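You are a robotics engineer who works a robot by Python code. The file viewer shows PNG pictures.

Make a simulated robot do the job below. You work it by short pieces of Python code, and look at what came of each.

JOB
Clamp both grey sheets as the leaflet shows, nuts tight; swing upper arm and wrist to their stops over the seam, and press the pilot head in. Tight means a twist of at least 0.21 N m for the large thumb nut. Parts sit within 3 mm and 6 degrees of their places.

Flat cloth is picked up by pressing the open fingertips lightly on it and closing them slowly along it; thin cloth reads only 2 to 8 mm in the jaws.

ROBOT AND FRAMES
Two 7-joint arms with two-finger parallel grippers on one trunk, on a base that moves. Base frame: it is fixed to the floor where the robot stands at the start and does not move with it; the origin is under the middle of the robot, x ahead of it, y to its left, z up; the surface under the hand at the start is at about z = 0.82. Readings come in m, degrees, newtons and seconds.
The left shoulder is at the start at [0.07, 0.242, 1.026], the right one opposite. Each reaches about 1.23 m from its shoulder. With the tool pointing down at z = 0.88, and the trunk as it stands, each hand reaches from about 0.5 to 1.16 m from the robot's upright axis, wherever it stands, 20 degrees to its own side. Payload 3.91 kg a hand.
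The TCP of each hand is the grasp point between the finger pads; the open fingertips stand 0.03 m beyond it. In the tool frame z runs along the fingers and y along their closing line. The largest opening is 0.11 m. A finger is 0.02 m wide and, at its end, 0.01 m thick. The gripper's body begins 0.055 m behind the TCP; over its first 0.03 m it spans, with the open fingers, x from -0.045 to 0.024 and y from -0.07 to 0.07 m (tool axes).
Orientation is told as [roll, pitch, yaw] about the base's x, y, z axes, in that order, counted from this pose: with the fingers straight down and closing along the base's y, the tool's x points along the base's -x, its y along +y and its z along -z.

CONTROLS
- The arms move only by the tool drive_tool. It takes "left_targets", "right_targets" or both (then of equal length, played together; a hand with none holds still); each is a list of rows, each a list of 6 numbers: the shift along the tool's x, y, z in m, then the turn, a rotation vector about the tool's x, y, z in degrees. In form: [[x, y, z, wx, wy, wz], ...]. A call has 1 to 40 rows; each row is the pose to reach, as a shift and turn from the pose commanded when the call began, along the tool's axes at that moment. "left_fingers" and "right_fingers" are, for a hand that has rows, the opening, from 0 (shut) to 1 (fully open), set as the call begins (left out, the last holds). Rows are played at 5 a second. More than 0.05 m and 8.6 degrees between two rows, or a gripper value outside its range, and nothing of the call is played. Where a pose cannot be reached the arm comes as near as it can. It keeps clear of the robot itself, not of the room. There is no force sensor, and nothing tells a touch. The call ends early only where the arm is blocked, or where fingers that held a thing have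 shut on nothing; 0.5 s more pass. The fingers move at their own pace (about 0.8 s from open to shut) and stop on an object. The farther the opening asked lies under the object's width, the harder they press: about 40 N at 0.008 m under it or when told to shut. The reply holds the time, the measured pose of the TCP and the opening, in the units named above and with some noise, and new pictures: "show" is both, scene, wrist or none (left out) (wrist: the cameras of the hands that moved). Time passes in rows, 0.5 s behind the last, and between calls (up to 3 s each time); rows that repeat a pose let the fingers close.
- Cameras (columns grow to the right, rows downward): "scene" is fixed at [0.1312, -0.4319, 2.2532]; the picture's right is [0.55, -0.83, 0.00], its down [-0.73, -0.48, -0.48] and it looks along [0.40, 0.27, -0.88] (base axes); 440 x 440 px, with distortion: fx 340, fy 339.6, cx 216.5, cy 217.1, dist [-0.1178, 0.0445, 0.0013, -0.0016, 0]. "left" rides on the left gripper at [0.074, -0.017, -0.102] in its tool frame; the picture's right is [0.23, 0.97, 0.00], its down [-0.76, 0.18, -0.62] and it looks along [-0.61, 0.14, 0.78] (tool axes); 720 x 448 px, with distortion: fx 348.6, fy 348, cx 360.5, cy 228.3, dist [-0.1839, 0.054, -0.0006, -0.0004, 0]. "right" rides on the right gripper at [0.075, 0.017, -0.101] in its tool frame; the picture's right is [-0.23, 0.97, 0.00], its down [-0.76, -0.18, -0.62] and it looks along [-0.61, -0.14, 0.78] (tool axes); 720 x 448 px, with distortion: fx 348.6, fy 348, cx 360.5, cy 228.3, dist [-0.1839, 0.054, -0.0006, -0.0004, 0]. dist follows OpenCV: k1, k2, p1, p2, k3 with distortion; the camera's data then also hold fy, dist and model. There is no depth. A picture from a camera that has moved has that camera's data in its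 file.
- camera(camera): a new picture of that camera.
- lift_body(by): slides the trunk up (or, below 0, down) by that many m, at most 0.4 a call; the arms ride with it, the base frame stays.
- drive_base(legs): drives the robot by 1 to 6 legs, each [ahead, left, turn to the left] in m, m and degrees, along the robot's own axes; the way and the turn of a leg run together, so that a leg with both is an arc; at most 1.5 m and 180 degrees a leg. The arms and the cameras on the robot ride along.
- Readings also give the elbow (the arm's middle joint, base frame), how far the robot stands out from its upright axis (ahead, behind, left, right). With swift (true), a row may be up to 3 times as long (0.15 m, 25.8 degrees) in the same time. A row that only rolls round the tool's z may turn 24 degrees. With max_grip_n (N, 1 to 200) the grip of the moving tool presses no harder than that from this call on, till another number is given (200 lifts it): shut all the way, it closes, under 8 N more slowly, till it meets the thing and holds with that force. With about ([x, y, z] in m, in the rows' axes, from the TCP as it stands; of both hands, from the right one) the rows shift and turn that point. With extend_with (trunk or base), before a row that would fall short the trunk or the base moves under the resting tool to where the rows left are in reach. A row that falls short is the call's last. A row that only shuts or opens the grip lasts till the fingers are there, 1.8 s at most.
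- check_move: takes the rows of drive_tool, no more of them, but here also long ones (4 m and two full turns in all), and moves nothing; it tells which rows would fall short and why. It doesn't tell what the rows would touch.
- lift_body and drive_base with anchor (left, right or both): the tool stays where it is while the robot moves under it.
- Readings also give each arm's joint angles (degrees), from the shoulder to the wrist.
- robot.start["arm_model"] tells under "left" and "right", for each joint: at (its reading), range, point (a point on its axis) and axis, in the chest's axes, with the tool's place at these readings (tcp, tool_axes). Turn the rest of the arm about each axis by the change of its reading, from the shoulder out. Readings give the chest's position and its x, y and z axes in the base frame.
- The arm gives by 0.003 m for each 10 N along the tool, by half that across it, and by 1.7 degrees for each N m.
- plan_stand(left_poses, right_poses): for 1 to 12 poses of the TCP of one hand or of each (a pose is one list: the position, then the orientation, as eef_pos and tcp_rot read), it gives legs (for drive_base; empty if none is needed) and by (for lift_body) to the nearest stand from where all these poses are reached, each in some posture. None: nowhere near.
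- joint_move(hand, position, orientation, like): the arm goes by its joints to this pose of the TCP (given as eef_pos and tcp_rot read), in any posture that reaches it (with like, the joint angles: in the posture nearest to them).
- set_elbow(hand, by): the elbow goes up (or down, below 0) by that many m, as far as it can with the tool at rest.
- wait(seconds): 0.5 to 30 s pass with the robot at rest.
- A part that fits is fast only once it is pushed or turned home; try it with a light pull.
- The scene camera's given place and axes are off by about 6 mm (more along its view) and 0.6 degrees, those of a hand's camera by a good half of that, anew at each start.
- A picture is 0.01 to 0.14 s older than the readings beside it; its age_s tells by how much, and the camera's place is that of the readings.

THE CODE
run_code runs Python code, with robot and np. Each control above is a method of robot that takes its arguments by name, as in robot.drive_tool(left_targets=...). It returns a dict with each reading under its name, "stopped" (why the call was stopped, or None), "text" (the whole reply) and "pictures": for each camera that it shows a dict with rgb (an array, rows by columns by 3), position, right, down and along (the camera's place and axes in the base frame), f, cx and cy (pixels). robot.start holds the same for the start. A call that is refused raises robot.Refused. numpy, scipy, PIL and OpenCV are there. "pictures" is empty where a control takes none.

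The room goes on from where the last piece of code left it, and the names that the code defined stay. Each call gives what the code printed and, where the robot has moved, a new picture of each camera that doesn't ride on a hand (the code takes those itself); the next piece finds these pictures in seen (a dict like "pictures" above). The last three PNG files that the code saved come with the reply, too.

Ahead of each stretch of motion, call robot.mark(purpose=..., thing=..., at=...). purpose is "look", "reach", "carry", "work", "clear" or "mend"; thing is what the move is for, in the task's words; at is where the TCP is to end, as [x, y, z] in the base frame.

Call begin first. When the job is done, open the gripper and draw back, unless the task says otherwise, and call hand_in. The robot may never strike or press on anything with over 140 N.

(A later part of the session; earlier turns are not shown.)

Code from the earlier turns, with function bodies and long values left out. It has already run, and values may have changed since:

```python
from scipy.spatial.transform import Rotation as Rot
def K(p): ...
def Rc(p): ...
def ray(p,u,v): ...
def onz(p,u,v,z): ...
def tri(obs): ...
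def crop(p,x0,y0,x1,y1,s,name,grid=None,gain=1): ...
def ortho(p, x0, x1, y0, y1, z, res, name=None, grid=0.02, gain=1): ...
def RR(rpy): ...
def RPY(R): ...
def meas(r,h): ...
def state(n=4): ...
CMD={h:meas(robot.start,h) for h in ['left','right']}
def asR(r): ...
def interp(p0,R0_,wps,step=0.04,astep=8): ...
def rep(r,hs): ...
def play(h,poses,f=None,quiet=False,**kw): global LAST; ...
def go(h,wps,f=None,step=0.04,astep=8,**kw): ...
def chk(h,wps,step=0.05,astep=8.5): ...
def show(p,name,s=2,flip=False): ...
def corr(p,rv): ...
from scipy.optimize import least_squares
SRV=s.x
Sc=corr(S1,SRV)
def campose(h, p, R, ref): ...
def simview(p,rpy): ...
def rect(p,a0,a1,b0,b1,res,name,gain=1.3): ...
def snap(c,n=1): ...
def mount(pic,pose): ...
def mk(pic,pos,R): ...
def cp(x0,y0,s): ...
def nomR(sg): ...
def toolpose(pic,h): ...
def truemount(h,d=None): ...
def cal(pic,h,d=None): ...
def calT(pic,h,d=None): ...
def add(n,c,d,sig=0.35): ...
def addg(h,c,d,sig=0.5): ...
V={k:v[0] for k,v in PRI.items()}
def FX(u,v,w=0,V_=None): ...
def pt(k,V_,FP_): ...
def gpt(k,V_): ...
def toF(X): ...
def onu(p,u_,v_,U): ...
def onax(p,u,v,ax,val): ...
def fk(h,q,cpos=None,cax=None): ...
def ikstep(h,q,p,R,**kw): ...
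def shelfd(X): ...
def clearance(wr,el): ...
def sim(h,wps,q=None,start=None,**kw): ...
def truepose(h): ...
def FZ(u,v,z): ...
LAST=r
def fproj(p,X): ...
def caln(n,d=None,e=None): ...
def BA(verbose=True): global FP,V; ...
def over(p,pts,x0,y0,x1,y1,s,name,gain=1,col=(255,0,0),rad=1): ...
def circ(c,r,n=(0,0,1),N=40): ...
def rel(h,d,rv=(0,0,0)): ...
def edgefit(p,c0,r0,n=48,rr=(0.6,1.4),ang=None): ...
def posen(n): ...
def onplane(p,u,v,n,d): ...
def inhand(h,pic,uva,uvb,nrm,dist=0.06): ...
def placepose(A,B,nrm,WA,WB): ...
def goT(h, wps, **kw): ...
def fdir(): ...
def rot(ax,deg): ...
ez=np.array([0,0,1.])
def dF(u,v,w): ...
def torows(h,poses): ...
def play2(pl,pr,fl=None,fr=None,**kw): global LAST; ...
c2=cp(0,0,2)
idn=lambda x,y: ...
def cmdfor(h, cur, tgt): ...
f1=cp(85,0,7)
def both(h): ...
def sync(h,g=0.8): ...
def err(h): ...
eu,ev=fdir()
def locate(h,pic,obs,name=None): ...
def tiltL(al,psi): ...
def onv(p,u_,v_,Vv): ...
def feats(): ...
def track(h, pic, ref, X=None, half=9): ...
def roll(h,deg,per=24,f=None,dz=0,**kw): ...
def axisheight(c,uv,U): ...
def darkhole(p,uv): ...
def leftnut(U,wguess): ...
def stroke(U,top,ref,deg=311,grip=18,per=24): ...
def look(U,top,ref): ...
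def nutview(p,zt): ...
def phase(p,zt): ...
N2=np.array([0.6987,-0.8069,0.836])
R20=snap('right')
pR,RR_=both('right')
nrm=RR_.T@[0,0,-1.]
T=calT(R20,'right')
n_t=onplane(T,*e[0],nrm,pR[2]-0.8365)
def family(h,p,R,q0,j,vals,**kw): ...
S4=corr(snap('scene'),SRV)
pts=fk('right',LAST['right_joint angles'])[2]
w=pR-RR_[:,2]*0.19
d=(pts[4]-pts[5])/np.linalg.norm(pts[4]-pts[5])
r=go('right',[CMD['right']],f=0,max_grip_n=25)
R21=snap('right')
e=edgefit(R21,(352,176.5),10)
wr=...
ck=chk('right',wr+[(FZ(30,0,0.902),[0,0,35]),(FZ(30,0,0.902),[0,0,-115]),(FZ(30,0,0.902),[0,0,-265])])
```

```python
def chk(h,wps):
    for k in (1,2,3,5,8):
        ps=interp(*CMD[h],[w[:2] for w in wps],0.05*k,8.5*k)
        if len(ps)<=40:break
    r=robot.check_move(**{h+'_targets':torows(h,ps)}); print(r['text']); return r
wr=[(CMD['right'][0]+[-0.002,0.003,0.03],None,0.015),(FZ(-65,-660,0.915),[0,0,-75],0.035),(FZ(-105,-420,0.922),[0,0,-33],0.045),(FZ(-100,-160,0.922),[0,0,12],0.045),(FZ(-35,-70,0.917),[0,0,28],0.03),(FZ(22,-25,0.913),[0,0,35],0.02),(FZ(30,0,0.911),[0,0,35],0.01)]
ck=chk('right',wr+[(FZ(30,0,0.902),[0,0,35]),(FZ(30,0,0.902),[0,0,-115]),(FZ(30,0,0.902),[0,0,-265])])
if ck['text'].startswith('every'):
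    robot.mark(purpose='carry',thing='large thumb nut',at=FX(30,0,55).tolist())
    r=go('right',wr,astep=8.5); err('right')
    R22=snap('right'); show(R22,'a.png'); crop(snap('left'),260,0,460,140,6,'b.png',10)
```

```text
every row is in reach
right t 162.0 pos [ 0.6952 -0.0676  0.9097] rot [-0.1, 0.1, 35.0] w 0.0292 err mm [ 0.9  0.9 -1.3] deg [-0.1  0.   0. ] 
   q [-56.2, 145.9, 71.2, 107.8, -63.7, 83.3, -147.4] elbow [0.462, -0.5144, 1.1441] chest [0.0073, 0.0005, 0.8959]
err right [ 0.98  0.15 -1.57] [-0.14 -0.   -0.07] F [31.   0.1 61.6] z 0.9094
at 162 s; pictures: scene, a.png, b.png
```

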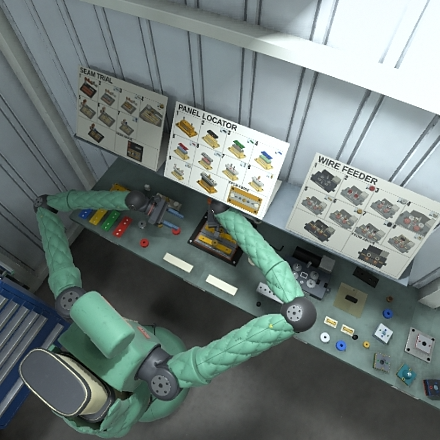

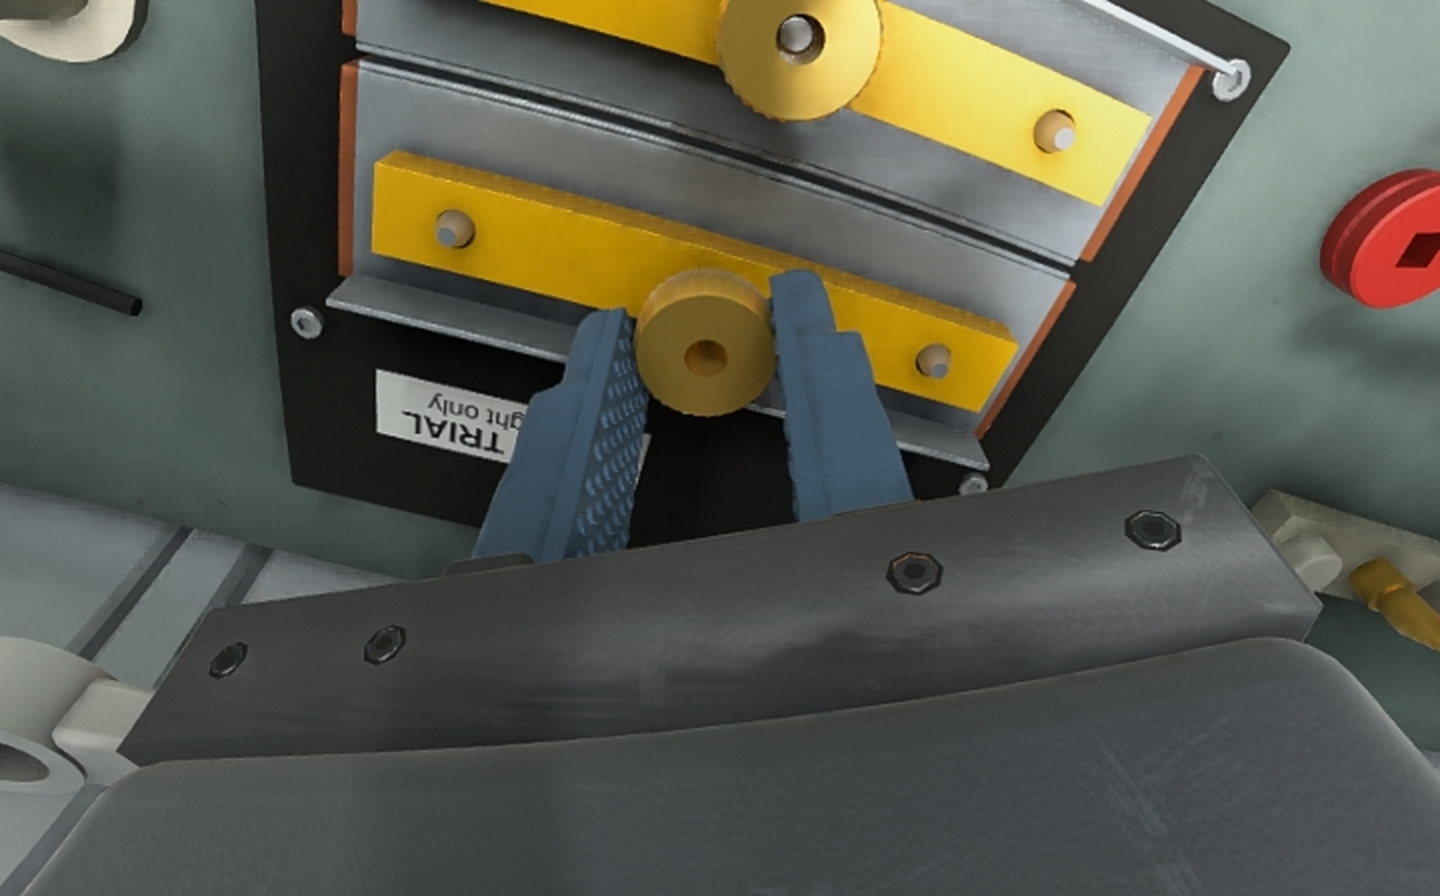

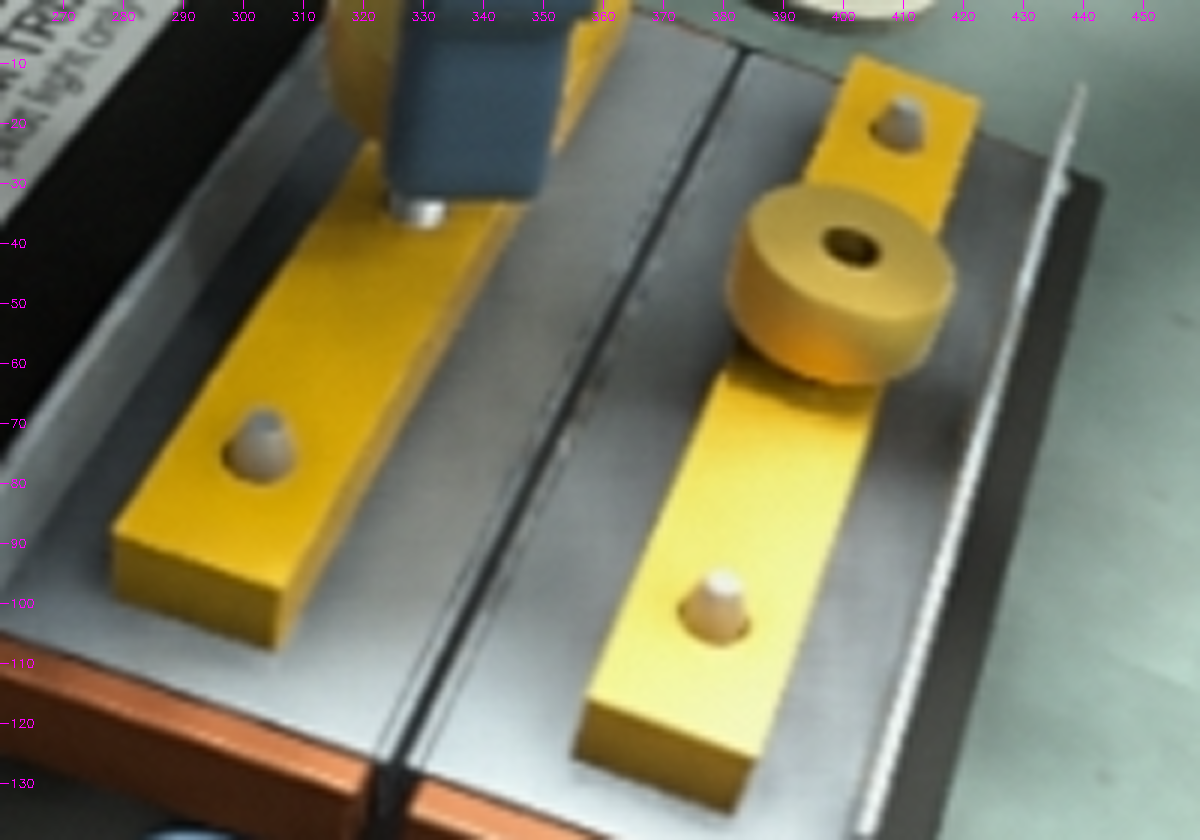

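```python
R22=snap('right')
obs=[(k,edgefit(R22,c2(*xy),r0,rr=(0.6,1.35))[0]) for k,xy,r0 in [(('t',1,-1),(447,237),5),(('t',-1,1),(1063,138),5.2),(('t',1,1),(937,370),4.4)]]
obs+=[('lab3',c2(376,368)),('scrBL',c2(973,486))]; print(obs)
cur,c=locate('right',R22,obs)
e=edgefit(R22,(352.5,178.5),10); n=onax(calT(R22,'right'),*e[0],2,0.0189); print(e,n*1000,toF(cur[0]+cur[1]@n),RPY(cur[1]))
assert np.linalg.norm(toF(cur[0]+cur[1]@n)[:2]-[30,0])<3
Rt=RR([0,0,35]); Pc=cmdfor('right',cur,(FX(30.1,0,33.0)-Rt@n,Rt))
r=go('right',[(Pc[0]+[0,0,0.0075],Pc[1],0.002),(Pc[0],Pc[1],0.0015)]); err('right')
R23=snap('right'); cur2,c2_=track('right',R23,c); e=edgefit(R23,(352.5,179),10); print(toF(cur2[0]),RPY(cur2[1]),e,axisheight(c2_,e[0],30.1))
show(R23,'a.png')
```

```text
[(('t', 1, -1), (222.70529174804688, 118.16526794433594)), (('t', -1, 1), (531.8445434570312, 68.95660400390625)), (('t', 1, 1), (468.9668884277344, 185.03485107421875)), ('lab3', (187.5, 183.5)), ('scrBL', (486.0, 242.5))]
locate [-0.6   0.41  0.43 -0.   -0.15 -0.03] res px [ 0.7 -0.2 -0.1 -0.1  0.1 -0.2 -0.7  0.3 -0.1  0.8]
((352.4665832519531, 178.81077575683594), (18.726259231567383, 21.535764694213867), 90.78779602050781) [-0.3157 -0.0271 18.9   ] [30.763   0.6012 43.1072] [-0.2004 -0.0422 34.9022]
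right t 163.5 pos [ 0.6953 -0.0689  0.9019] rot [0.4, -0.1, 35.0] w 0.0292 err mm [1.5 0.3 1. ] deg [ 0.2 -0.  -0.1] 
   q [-56.5, 145.7, 70.9, 108.2, -63.9, 82.6, -147.4] elbow [0.4664, -0.5186, 1.1452] chest [0.0074, 0.0007, 0.896]
err right [ 1.33 -0.4   0.6 ] [ 0.17  0.02 -0.15] F [30.7 -1.2 53.6] z 0.9015
locate [-0.76  0.67  0.93 -0.05 -0.01 -0.01] res px [ 0.2 -0.1 -0.   0.1  0.1 -0.  -0.2  0.1 -0.1  0.3  0.3 -0.7 -0.4  0. ]
[29.9805 -0.4377 54.5651] [ 0.3058 -0.0173 34.9362] ((352.73736572265625, 179.00491333007812), (18.722370147705078, 21.4127197265625), 92.35243225097656) [30.1327 -0.1232 35.9228]
at 164 s; pictures: scene, a.png
```

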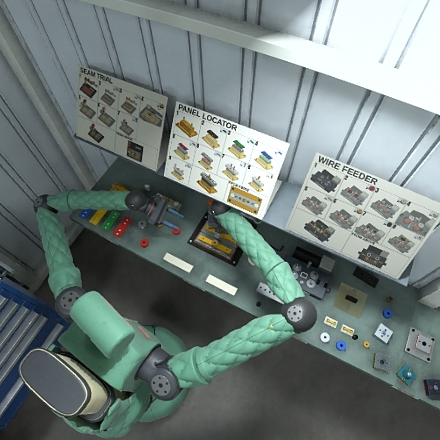

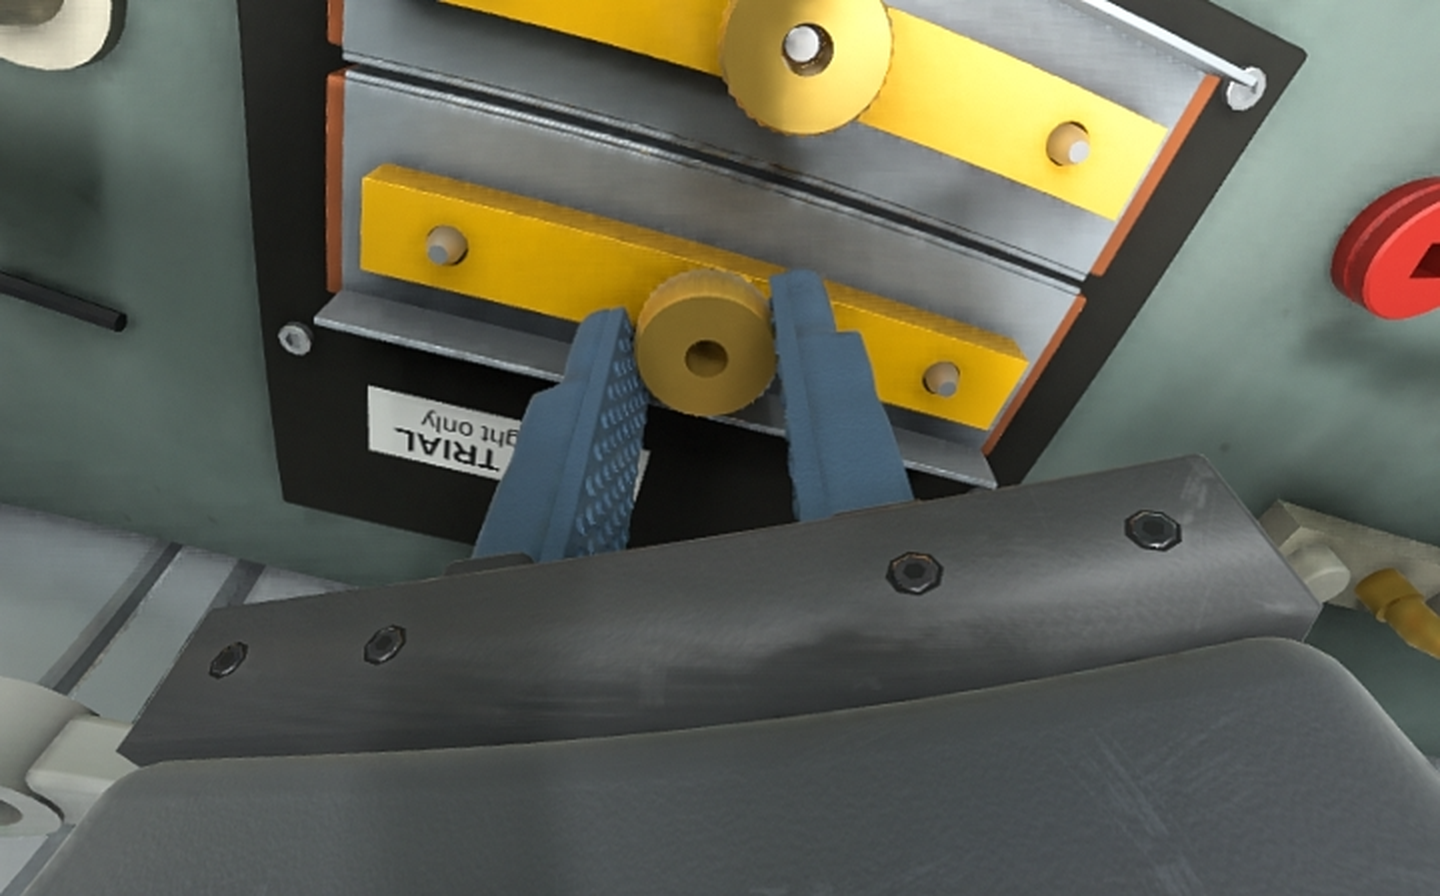

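```python
robot.mark(purpose='work',thing='large thumb nut',at=FX(30.1,0,52).tolist())
W0=CMD['right'][0][2]-(33.0+18.9)/1000
r=roll('right',304,20); err('right'); print([l for l in r['text'].split('\n') if 'allow' in l])
R24=snap('right'); show(R24,'a.png'); crop(snap('left'),260,0,460,140,6,'b.png',10); print(edgefit(R24,(352,178),10),leftnut(30.1,35))
```

```text
right t 167.2 pos [ 0.6942 -0.0691  0.9012] rot [0.0, 0.1, 90.8] w 0.0291 err mm [0.4 0.1 0.3] deg [-0.2 -0.2 -0.3] 
   q [-54.3, 146.4, 68.0, 108.2, -62.6, 80.7, 155.9] elbow [0.4599, -0.5153, 1.1605] chest [0.0075, 0.0006, 0.8959]
err right [ 0.61 -0.15  0.19] [-0.11 -0.1  -0.4 ] F [30.  -0.9 53.2] z 0.9011
["right joints allow a turn about the tool's z of: [10.0, -330.0]"]
((352.62237548828125, 179.1145782470703), (18.593114852905273, 21.703659057617188), 94.38819885253906) (array([29.37, -0.18, 34.95]), array([ 0.03, -0.08]))
at 167 s; pictures: scene, a.png, b.png
```

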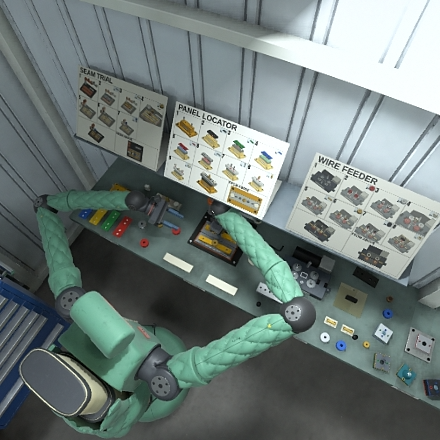

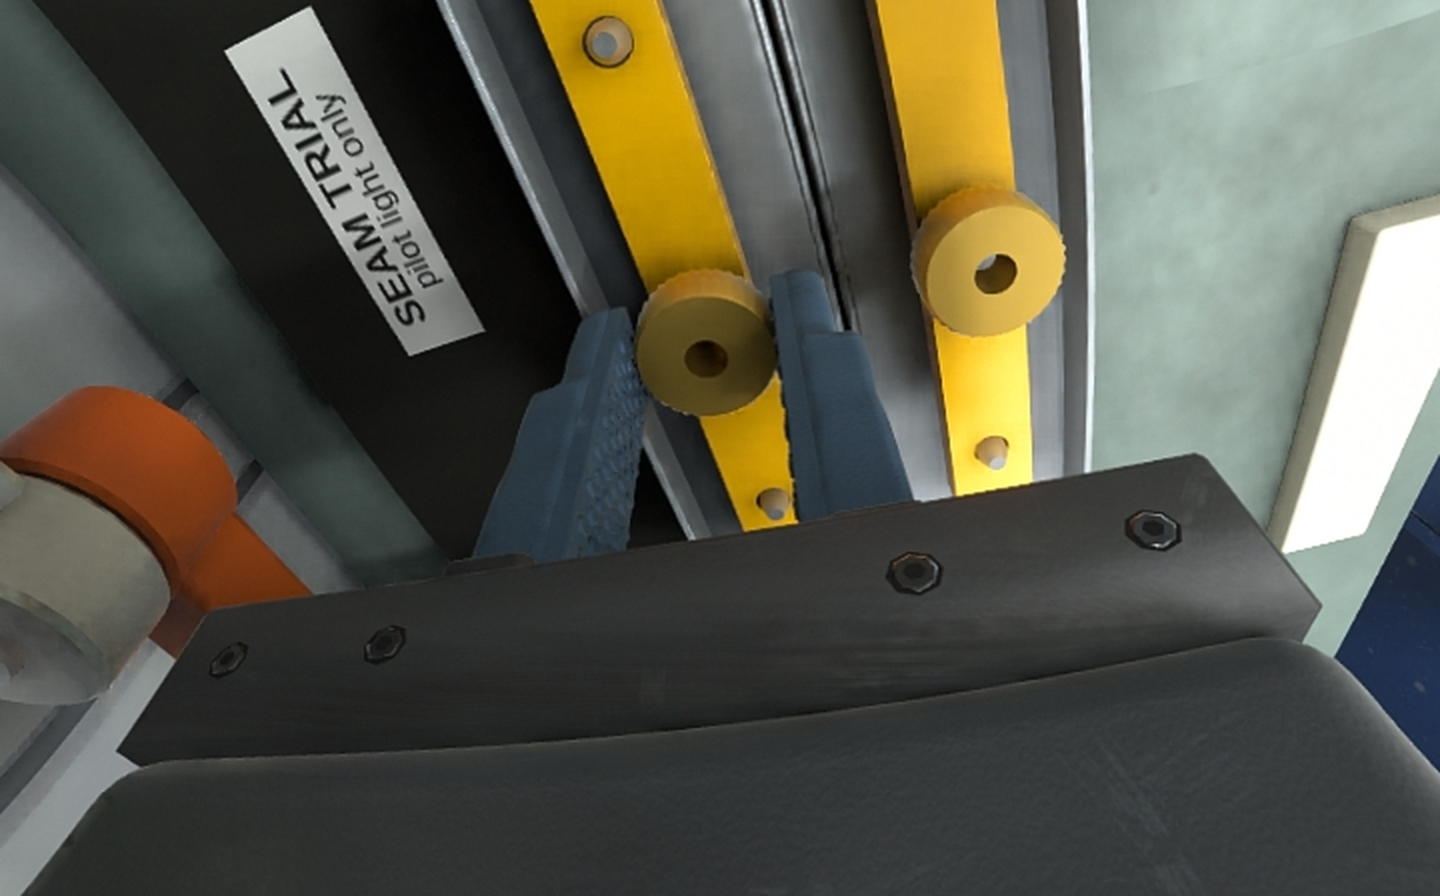

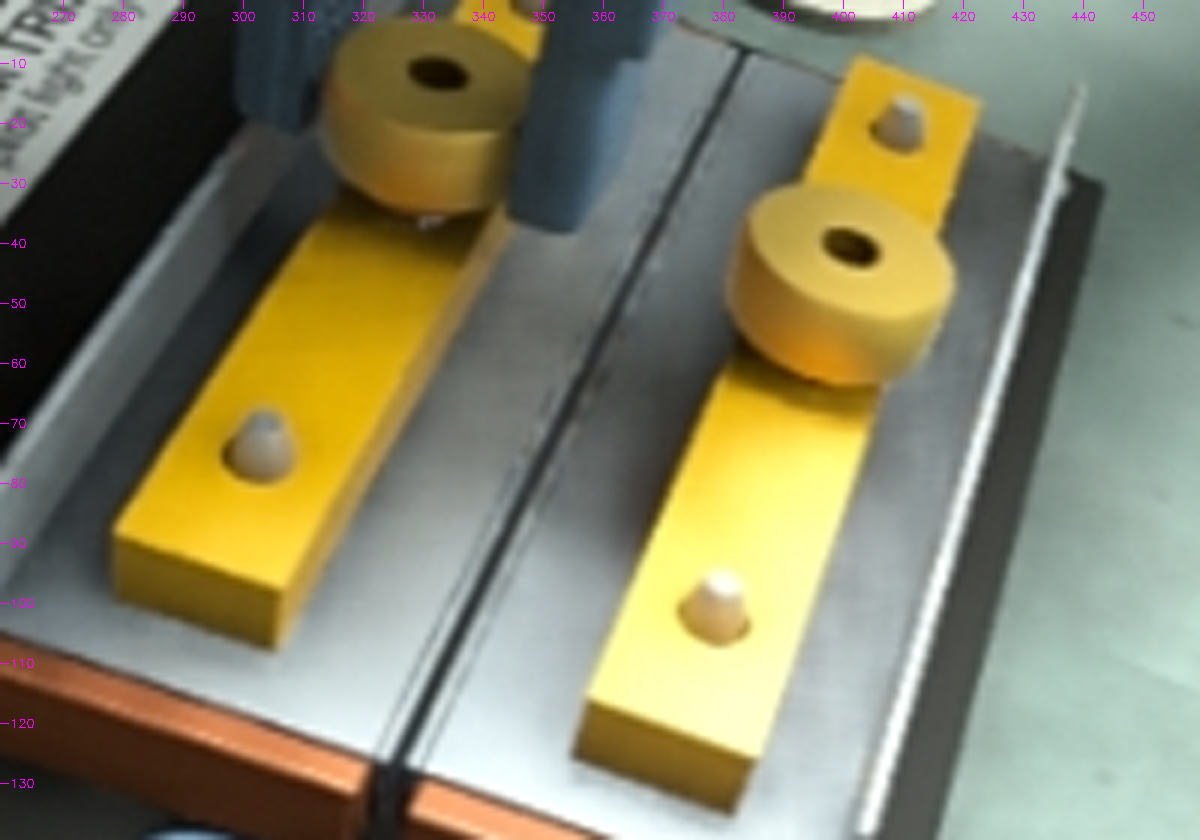

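```python
R24=snap('right')
obs=[(('t',1,-1),edgefit(R24,c2(604,45),6.3,rr=(0.6,1.35))[0]),(('t',1,1),c2(776,514)),(('t',-1,1),c2(996,463)),('lab1',c2(486,331)),('lab2',c2(410,356)),('lab3',c2(312,6))]
curF,cF=locate('right',R24,obs); print(toF(curF[0]),RPY(curF[1]),axisheight(cF,edgefit(R24,(352,178),10)[0],30.1),axisheight(cF,edgefit(R24,c2(996,273),10)[0],-30.1))
def regrip(deg,grip):
    r=go('right',[CMD['right']],f=0.038,quiet=True); r=roll('right',-deg,quiet=True); assert not r['stopped']
    r=go('right',[CMD['right']],f=0,max_grip_n=grip,quiet=True); assert 0.027<r['right_width']<0.032
robot.mark(purpose='work',thing='large thumb nut',at=FX(30.1,0,52).tolist())
top=34.95
for i in range(3):
    regrip(311,20); r=roll('right',311,quiet=True); assert not r['stopped']
    pic,cu,cc=look(30.1,top-1,cF); t0=top; top=leftnut(30.1,top-1)[0][2]; print(r['right_elbow'])
    if t0-top<0.6: break
show(pic,'a.png')
```

```text
locate [-0.09  0.39  0.87 -0.11 -0.09  0.05] res px [ 0.2  0.8 -0.3 -0.3  0.2 -0.3  0.2  0.1  0.2  0.7 -0.9 -0.8]
[29.9187 -0.455  54.0907] [-0.0383  0.0803 90.7417] [29.9949  0.0382 35.088 ] [-30.379   -0.146   31.4503]
locate [-0.18  0.94  0.31 -0.   -0.02 -0.04] res px [ 0.1  0.1 -0.  -0.1 -0.2  0. ]
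q7 155.9 w 0.0291 TCP [30.24 -0.67 51.8 ] [-0.01 -0.17 90.81] cmd [ 0.15 -0.14 91.1 ] read [0.1, -0.2, 90.9] nut L [29.33 -0.19 34.03] R [30.26 -0.06 34.1 ]
[0.4575, -0.5154, 1.1584]
locate [-0.73  1.12  0.95  0.01 -0.02 -0.01] res px [ 0.1 -0.  -0.   0.1 -0.1  0.1]
q7 155.9 w 0.0287 TCP [29.88 -0.46 52.02] [-0.14 -0.16 90.93] cmd [ 0.15 -0.14 91.1 ] read [-0.2, -0.1, 91.0] nut L [29.18 -0.23 32.88] R [30.    0.03 32.64]
[0.459, -0.5148, 1.1562]
locate [-0.65  0.95  0.52  0.01 -0.01 -0.01] res px [ 0.1  0.   0.   0.  -0.1  0. ]
q7 156.1 w 0.0292 TCP [30.19 -0.42 51.71] [-0.05  0.05 90.62] cmd [ 0.15 -0.14 91.1 ] read [0.0, 0.1, 90.7] nut L [29.23 -0.21 32.  ] R [30.18 -0.03 31.89]
[0.4591, -0.5124, 1.1593]
at 191 s; pictures: scene, a.png
```

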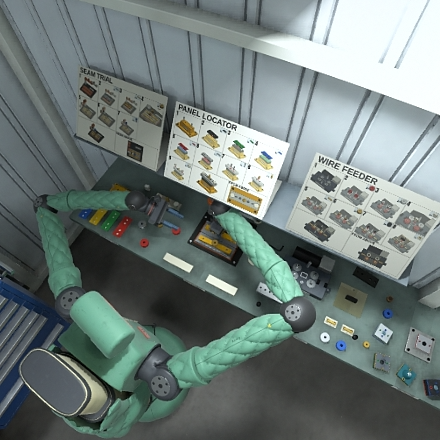

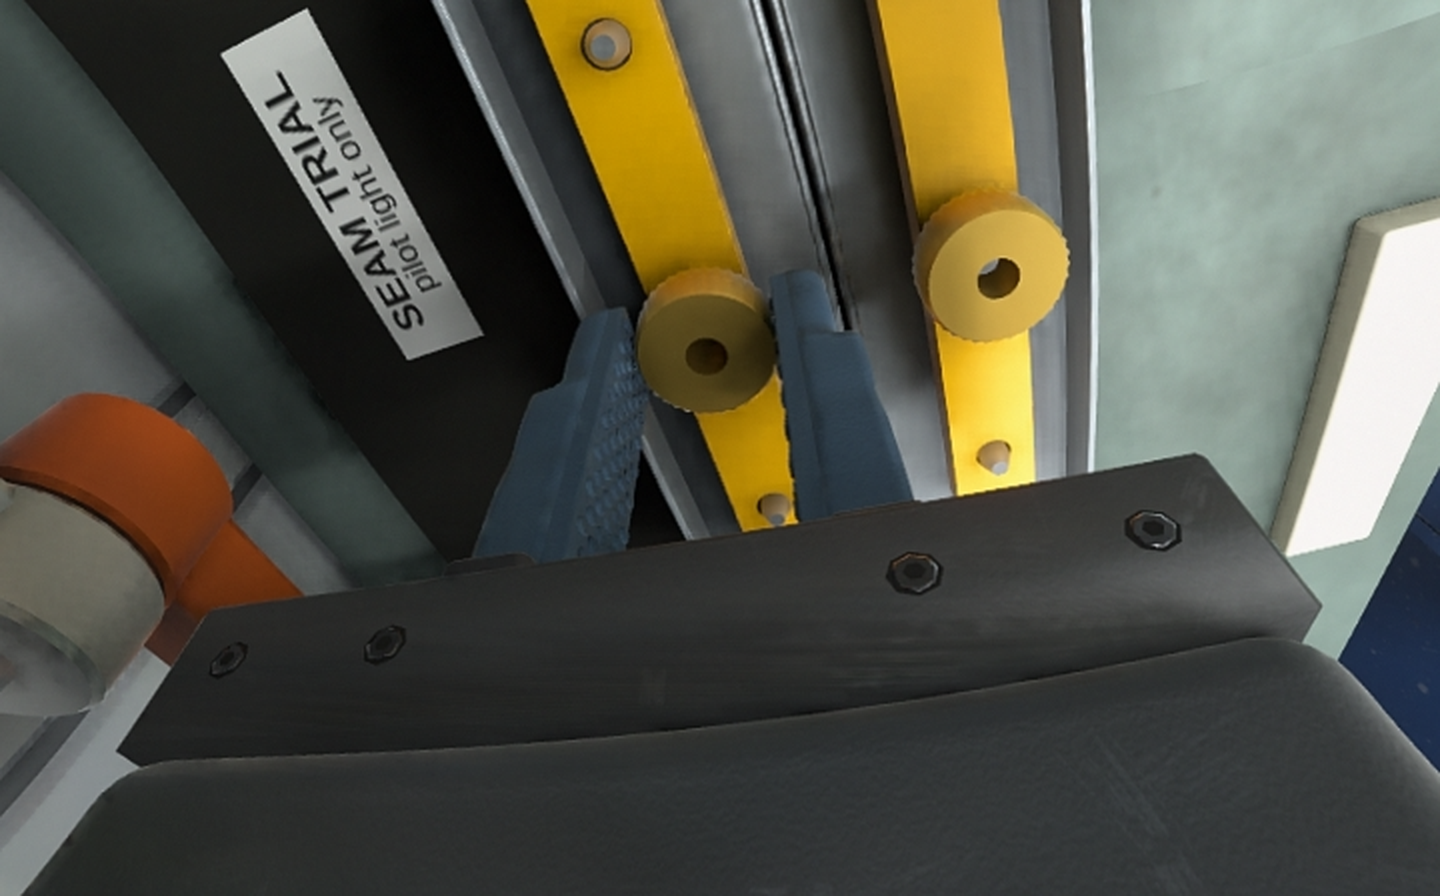

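```python
regrip(320,40)
p,R=CMD['right']; angs=list(np.arange(1,11)*23.9)+[260,277,291,303,313,320]
r=play('right',[(p,R@rot([0,0,1],a)) for a in angs]); p1,cu,cc=look(30.1,31,cF); print(phase(p1,0.0207))
r=roll('right',4,2); p2,cu,cc=look(30.1,31,cF); print(phase(p2,0.0207))
crop(snap('left'),260,0,460,140,6,'b.png',10)
```

```text
right t 199.0 pos [ 0.6956 -0.0693  0.9011] rot [0.0, 0.0, 91.4] w 0.029 err mm [ 1.8 -0.1  0.2] deg [-0.1 -0.1  0.3] 
   q [-54.8, 146.3, 68.5, 108.3, -63.0, 80.9, 155.6] elbow [0.4592, -0.5152, 1.1566] chest [0.0073, 0.0025, 0.8954]
locate [-0.81  0.33  1.18  0.02 -0.01  0.02] res px [ 0.  -0.1  0.   0.1  0.   0.1]
q7 155.6 w 0.029 TCP [29.67 -0.65 53.88] [-0.04 -0.09 91.36] cmd [ 0.15 -0.14 91.1 ] read [0.0, 0.0, 91.4] nut L [29.29 -0.2  31.17] R [29.93  0.06 30.58]
{36: (193, -4.91), 38: (149, -4.31), 40: (72, -3.18), 42: (62, -1.55), 44: (62, -1.21), 48: (22, -0.27)}
right t 199.8 pos [ 0.6956 -0.0697  0.9011] rot [-0.1, -0.3, 87.5] w 0.029 err mm [ 1.8 -0.5  0.2] deg [ 0.2 -0.3  0.4] 
   q [-54.8, 146.2, 68.5, 108.4, -63.1, 80.7, 159.5] elbow [0.4596, -0.5146, 1.1586] chest [0.0076, 0.0025, 0.8976]
locate [-0.61  1.32 -0.01 -0.03  0.01  0.23] res px [ 1.1 -0.3 -0.2  0.9  0.1 -0.3 -0.1 -0. ]
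q7 159.5 w 0.029 TCP [30.45 -0.21 52.63] [-0.07 -0.31 87.63] cmd [ 0.16 -0.13 87.1 ] read [-0.1, -0.3, 87.5] nut L [29.3  -0.2  30.99] R [30.38 -0.12 31.1 ]
{36: (224, 1.0), 38: (183, 0.72), 40: (92, 0.33), 42: (41, -1.15), 44: (48, -1.82), 48: (7, -0.81)}
at 200 s; pictures: scene, b.png
```

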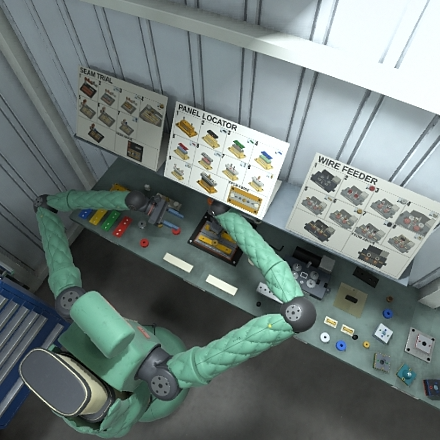

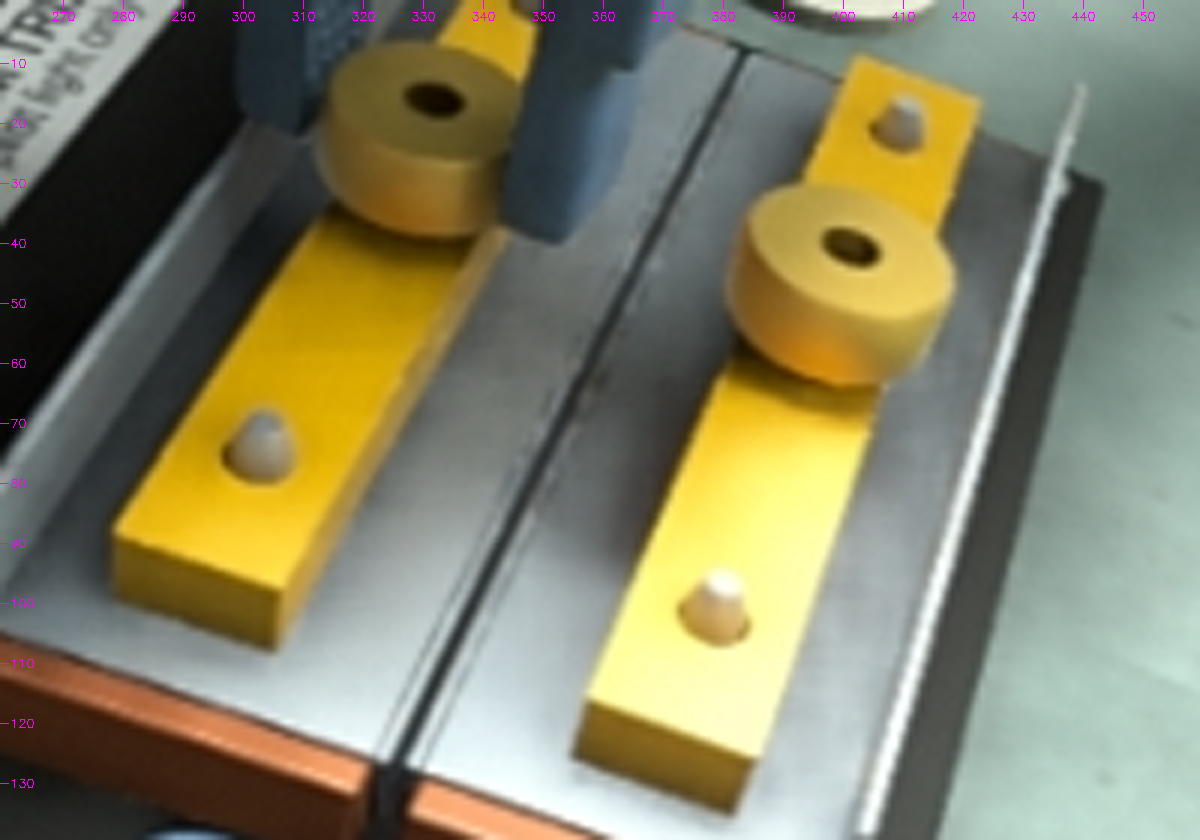

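```python
X,e=tri([(caln('L0'),*c2(96,318)),(caln('L1'),*c2(58,58)),(Sc,255.3,252)]); print(X,toF(X),e)
hb_=onz(caln('L0'),*c2(196,253),0.825); print(toF(hb_))
def cyl(c,r,z0,z1,N=30): return np.vstack([circ([c[0],c[1],z0],r,N=N),circ([c[0],c[1],z1],r,N=N)])
ims=[]
for n,box in [('L0',(20,90,140,190)),('R5',(550,145,720,335))]:
    over(caln(n),[cyl(hb_,0.025,0.8205,0.825),cyl(hb_,0.016,X[2]-0.03,X[2]-0.002)],*box,6,'%s.png'%n)
def tiltR(al,psi): return rot(ez,psi)@rot(ev,-al)@RR([0,0,V['fyaw']])
def at(pt_,R,zt): return (pt_-R[:,2]*zt,R)
K1=FX(130,35,108); RL1=tiltL(58,5); RL2=tiltL(64,22)
wl=[(FZ(40,190,0.965),tiltL(62,8)),at(K1,RL1,0.065),at(K1,RL1,0.018),at(FX(84,54,108),RL1,0.018),at(FX(65,100,108),RL1,0.018),at(FX(-45,100,128),RL2,0.06),at(FX(0,55,128),RL2,0.018)]
_=sim('left',wl);_=chk('left',wl)
```

```text
[ 0.6775 -0.2546  0.9149] [  -4.1358 -183.7026   67.0015] [np.float64(0.001440959204588858), np.float64(0.0024085454706401967), np.float64(0.003682620960817405)]
[  -1.5927 -182.8761  -22.8605]
[0.687 0.122 0.965] [ -0.  62. 103.] q [ 86.  57. -67. 118. -65.  49. -19.] el [0.39 0.68 0.89] clr 58 err 0.0000
[0.781 0.03  0.99 ] [ -0.  58. 100.] q [ 91.  42. -69. 102. -66.  55. -21.] el [0.5  0.58 0.91] clr 21 err 0.0000
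[ 0.788 -0.009  0.965] [ -0.  58. 100.] q [ 90.  39. -71. 102. -69.  53. -19.] el [0.52 0.56 0.91] clr 34 err 0.0000
[0.74  0.005 0.965] [ -0.  58. 100.] q [ 90.  42. -71. 109. -70.  51. -15.] el [0.49 0.59 0.91] clr 46 err 0.0000
[0.717 0.049 0.965] [ -0.  58. 100.] q [ 89.  48. -70. 112. -68.  52. -17.] el [0.46 0.62 0.9 ] clr 46 err 0.0000
[0.586 0.072 1.002] [ -0.  64. 117.] q [ 98.  58. -73. 134. -91.  43.  23.] el [0.38 0.69 0.95] clr 41 err 0.0001
[ 0.652 -0.002  0.984] [ -0.  64. 117.] q [ 97.  48. -76. 126. -99.  42.  26.] el [0.46 0.62 0.95] clr 77 err 0.0000
every row is in reach
at 200 s; pictures: scene, L0.png, R5.png
```

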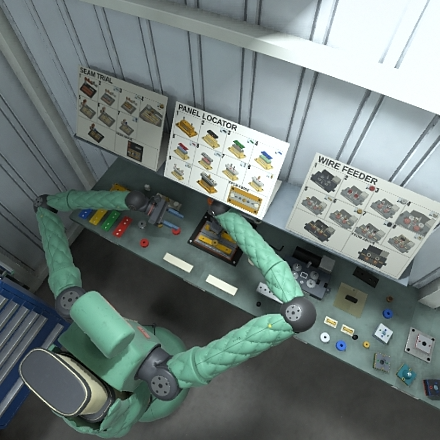

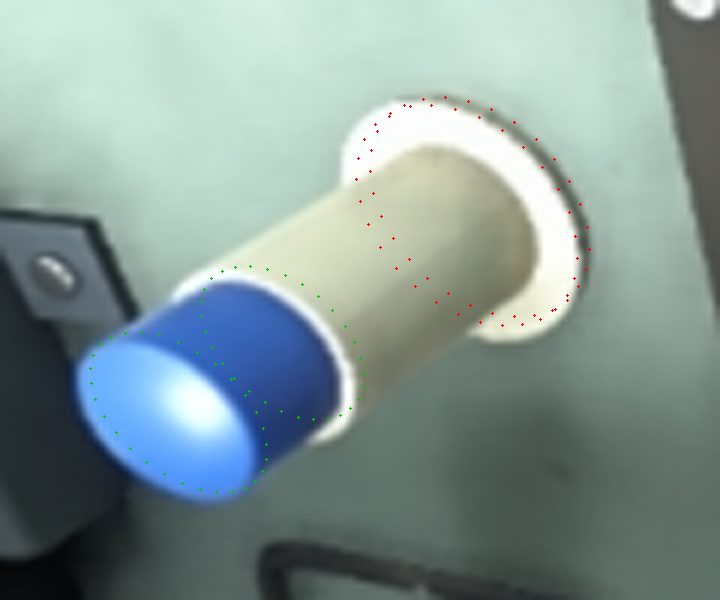

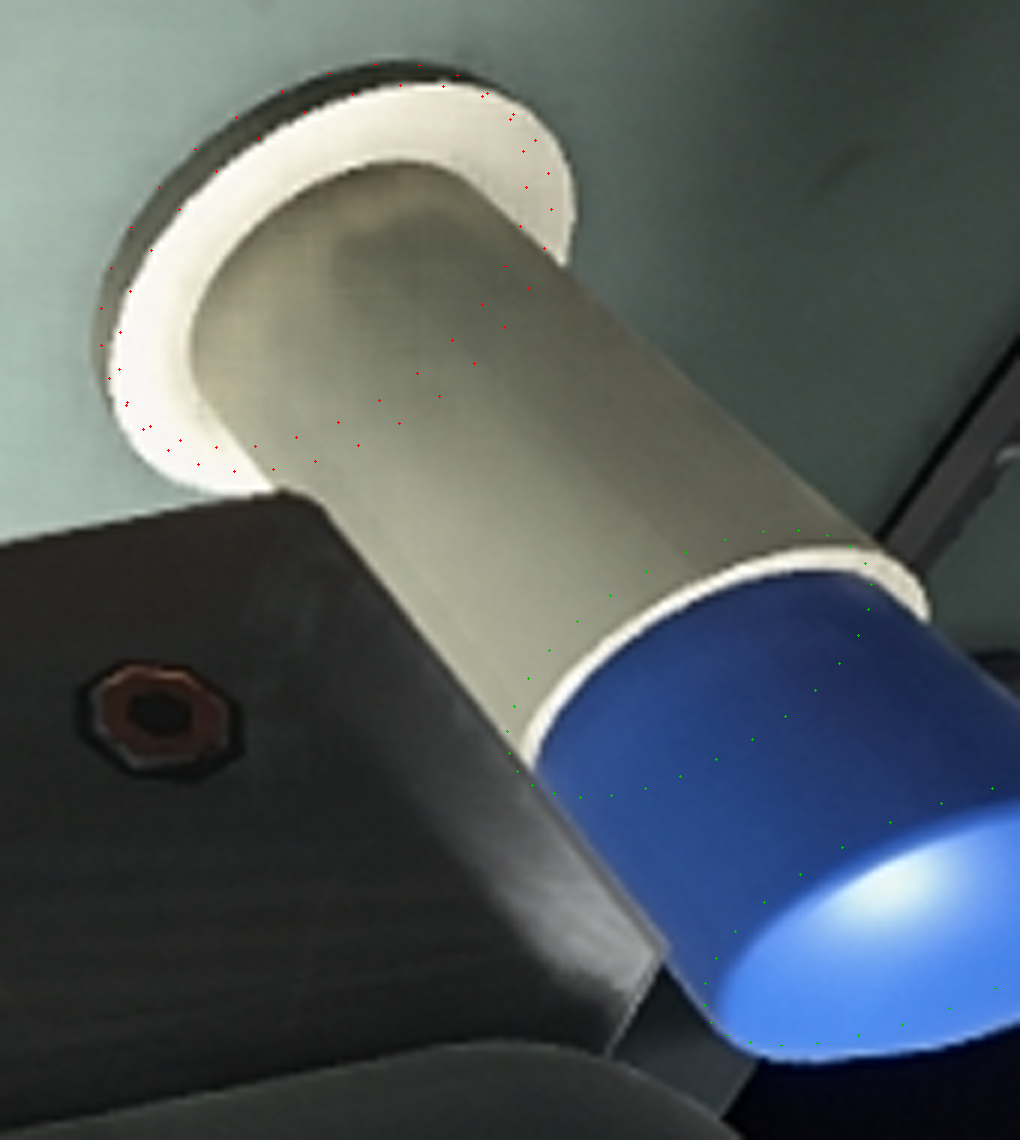

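```python
robot.mark(purpose='clear',thing='large thumb nut',at=FZ(-50,-75,0.912).tolist())
r=go('right',[CMD['right']],f=0.046)
p=CMD['right'][0]
r=go('right',[(p+dF(-1,-42,4),None,0.014),(p+dF(-25,-58,6),None,0.028),(p+dF(-80,-75,12),[0,0,-258],0.028)]); sync('right')
robot.mark(purpose='reach',thing='upper arm',at=at(K1,RL1,0.018)[0].tolist())
r=robot.set_elbow(hand='left',by=0.11); LAST=r; rep(r,['left']); sync('left')
RRH=tiltR(40,22); CAP=FZ(-1.2,-183.5,0.902)
wr=[(FZ(-100,-110,0.928),[0,0,-200]),(FZ(-115,-190,0.955),[0,0,-70]),at(CAP,RRH,0.085)]
pr=interp(*CMD['right'],wr,0.04,8.5); print(len(pr))
pl=interp(*CMD['left'],[(FZ(40,190,0.968),tiltL(62,8)),at(K1,RL1,0.075)],0.008)
pl=[CMD['left']]*max(0,len(pr)-len(pl)-4)+pl
r=play2(pl,pr,fl=0.04,fr=0.055); err('left'); err('right')
L30=snap('left'); show(L30,'a.png'); R30=snap('right'); show(R30,'b.png')
```

```text
right t 200.9 pos [ 0.6951 -0.0694  0.9014] rot [0.4, -0.1, 87.3] w 0.0456 err mm [ 1.3 -0.2  0.5] deg [-0.   0.2  0.2] 
   q [-54.8, 146.4, 68.4, 108.1, -62.6, 81.0, 159.5] elbow [0.4603, -0.5117, 1.1546] chest [0.0072, 0.0025, 0.8975]
right t 203.2 pos [ 0.6215 -0.1511  0.9129] rot [0.0, -0.1, 102.1] w 0.0456 err mm [0.4 0.3 0. ] deg [0.1 0.  0.1] 
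   q [-48.7, 135.6, 66.0, 119.2, -62.1, 82.3, 144.8] elbow [0.3868, -0.595, 1.1539] chest [0.0062, 0.0016, 0.8951]
sync right [ 0.43 -0.24  0.24] [0.11 0.06 0.01]
left t 205.2 pos [0.6068 0.1192 0.9345] rot [0.2, 64.2, 105.8] w 0.0498 err mm [ 0.4  0.1 -0.5] deg [-0.2  0.   0.3] 
   q [115.9, 65.3, -103.0, 130.8, -56.2, 28.6, -21.3] elbow [0.3049, 0.7161, 1.0037] chest [0.0061, 0.0015, 0.8954]
sync left [ 0.09 -0.23 -0.45] [-0.19  0.1   0.26]
36
left t 213.5 pos [0.7798 0.037  0.9964] rot [0.1, 58.3, 100.2] w 0.0398 err mm [ 0.6 -1.2  0.8] deg [-0.3 -0.  -0.3] 
   q [112.5, 45.0, -97.2, 103.1, -44.6, 42.1, -33.8] elbow [0.4427, 0.6004, 1.0475] chest [0.0067, -0.0011, 0.8958]
right t 213.5 pos [ 0.6316 -0.2786  0.9673] rot [-0.1, -39.9, 27.3] w 0.055 err mm [-0.3  0.7  0.2] deg [-0.1  0.1 -0.1] 
   q [-44.8, 110.0, 68.7, 130.4, -87.7, 63.2, -144.1] elbow [0.2359, -0.7386, 1.0429] chest [0.0067, -0.0011, 0.8958]
err left [ 0.13 -0.85  1.27] [-0.25  0.   -0.19] F [124.5  97.5 149. ] z 0.9969
err right [-0.4  -0.08 -0.17] [-0.13  0.03 -0.21] F [ -52.3 -204.   119.1] z 0.9669
at 214 s; pictures: scene, a.png, b.png
```

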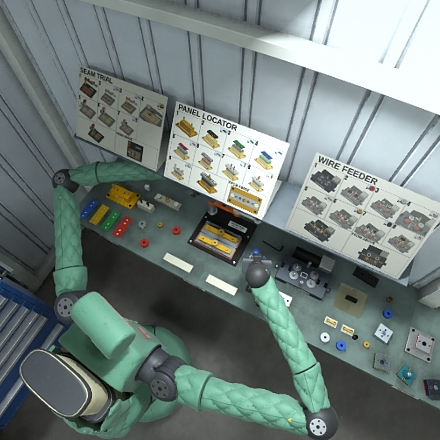

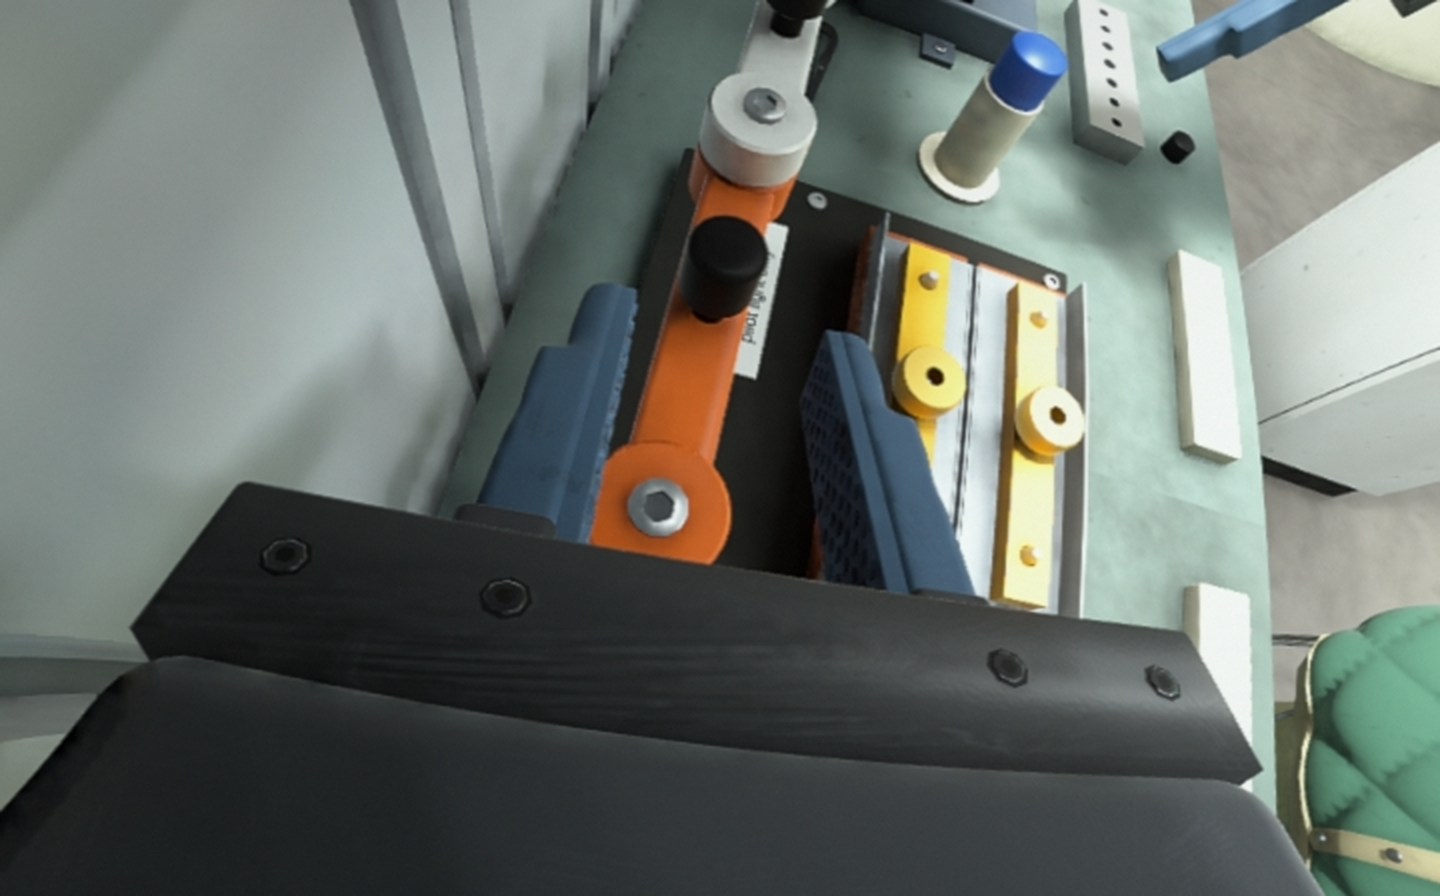

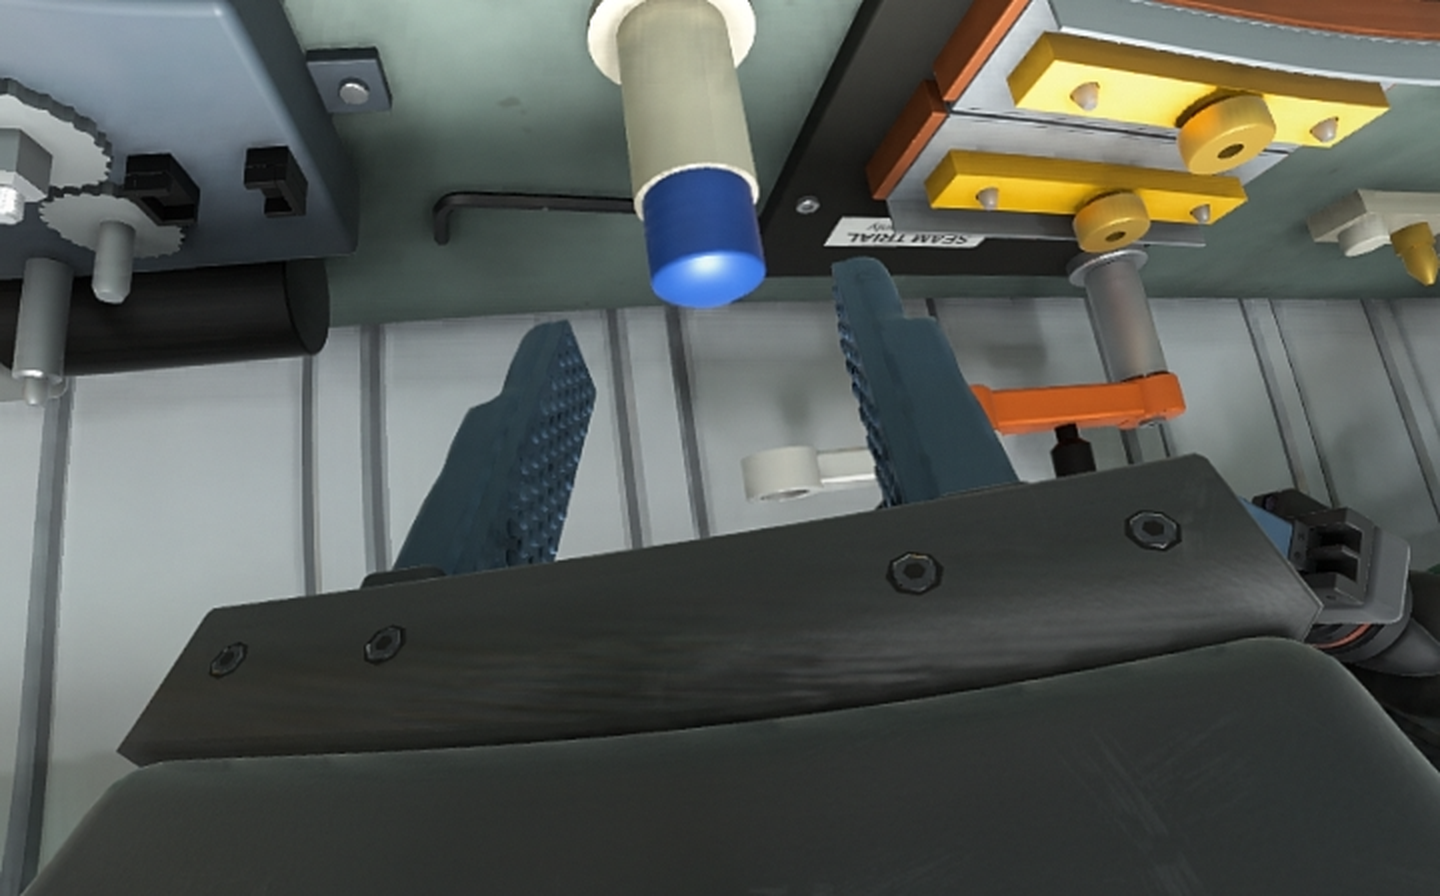

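```python
L30=snap('left'); R30=snap('right')
NF,NN=FX(30.1,0,31),FX(-30.1,0,31)
curL,cl=locate('left',L30,[(NF,c2(935.5,376)),(NN,c2(1058,415)),('scrFR',c2(1052,280)),('lab1',c2(755,379)),('lab3',c2(788,226)),('elb',c2(766,102))])
curR,cr=locate('right',R30,[(NF,c2(1116,235)),(NN,c2(1230,151)),(('t',-1,-1),c2(1088,107)),(('t',-1,1),c2(1329,139)),('lab3',c2(840,217))])
print('pivot',toF(tri([(cl,*c2(659,506)),(caln('L1'),*f1(1108,893))])[0]),'knob top',toF(tri([(cl,*c2(728,246)),(caln('L1'),*f1(778,955))])[0]))
def cylF(u,v,r,w0,w1,N=30): return np.vstack([circ(FX(u,v,w0),r/1000,N=N),circ(FX(u,v,w1),r/1000,N=N)])
over(cl,[cylF(130,35,10,96,116),cylF(130,100,19,70,88),cylF(-1.2,-183.5,16,39,66),cylF(130,-30,16,90,108)],280,0,560,290,4,'a.png',1.5)
over(cr,[cylF(130,35,10,96,116),cylF(130,100,19,70,88),cylF(-1.2,-183.5,16,39,66),cylF(130,-130,16,88,108)],300,60,620,270,4,'b.png',1.2)
```

```text
locate [ 0.15  0.68 -0.62  0.04  0.03 -0.03] res px [ 0.  -0.   0.1 -0.  -0.3  0.6  0.3  0.   0.3 -0.1 -0.6 -0. ]
locate [ 0.07  1.04 -0.12 -0.01 -0.07 -0.03] res px [-0.7  0.7 -0.   0.1  0.7 -0.9 -0.3 -0.4  0.4  0.4]
pivot [130.2654  99.4944  90.8095] knob top [130.614   32.9973 115.9538]
at 214 s; pictures: a.png, b.png
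```

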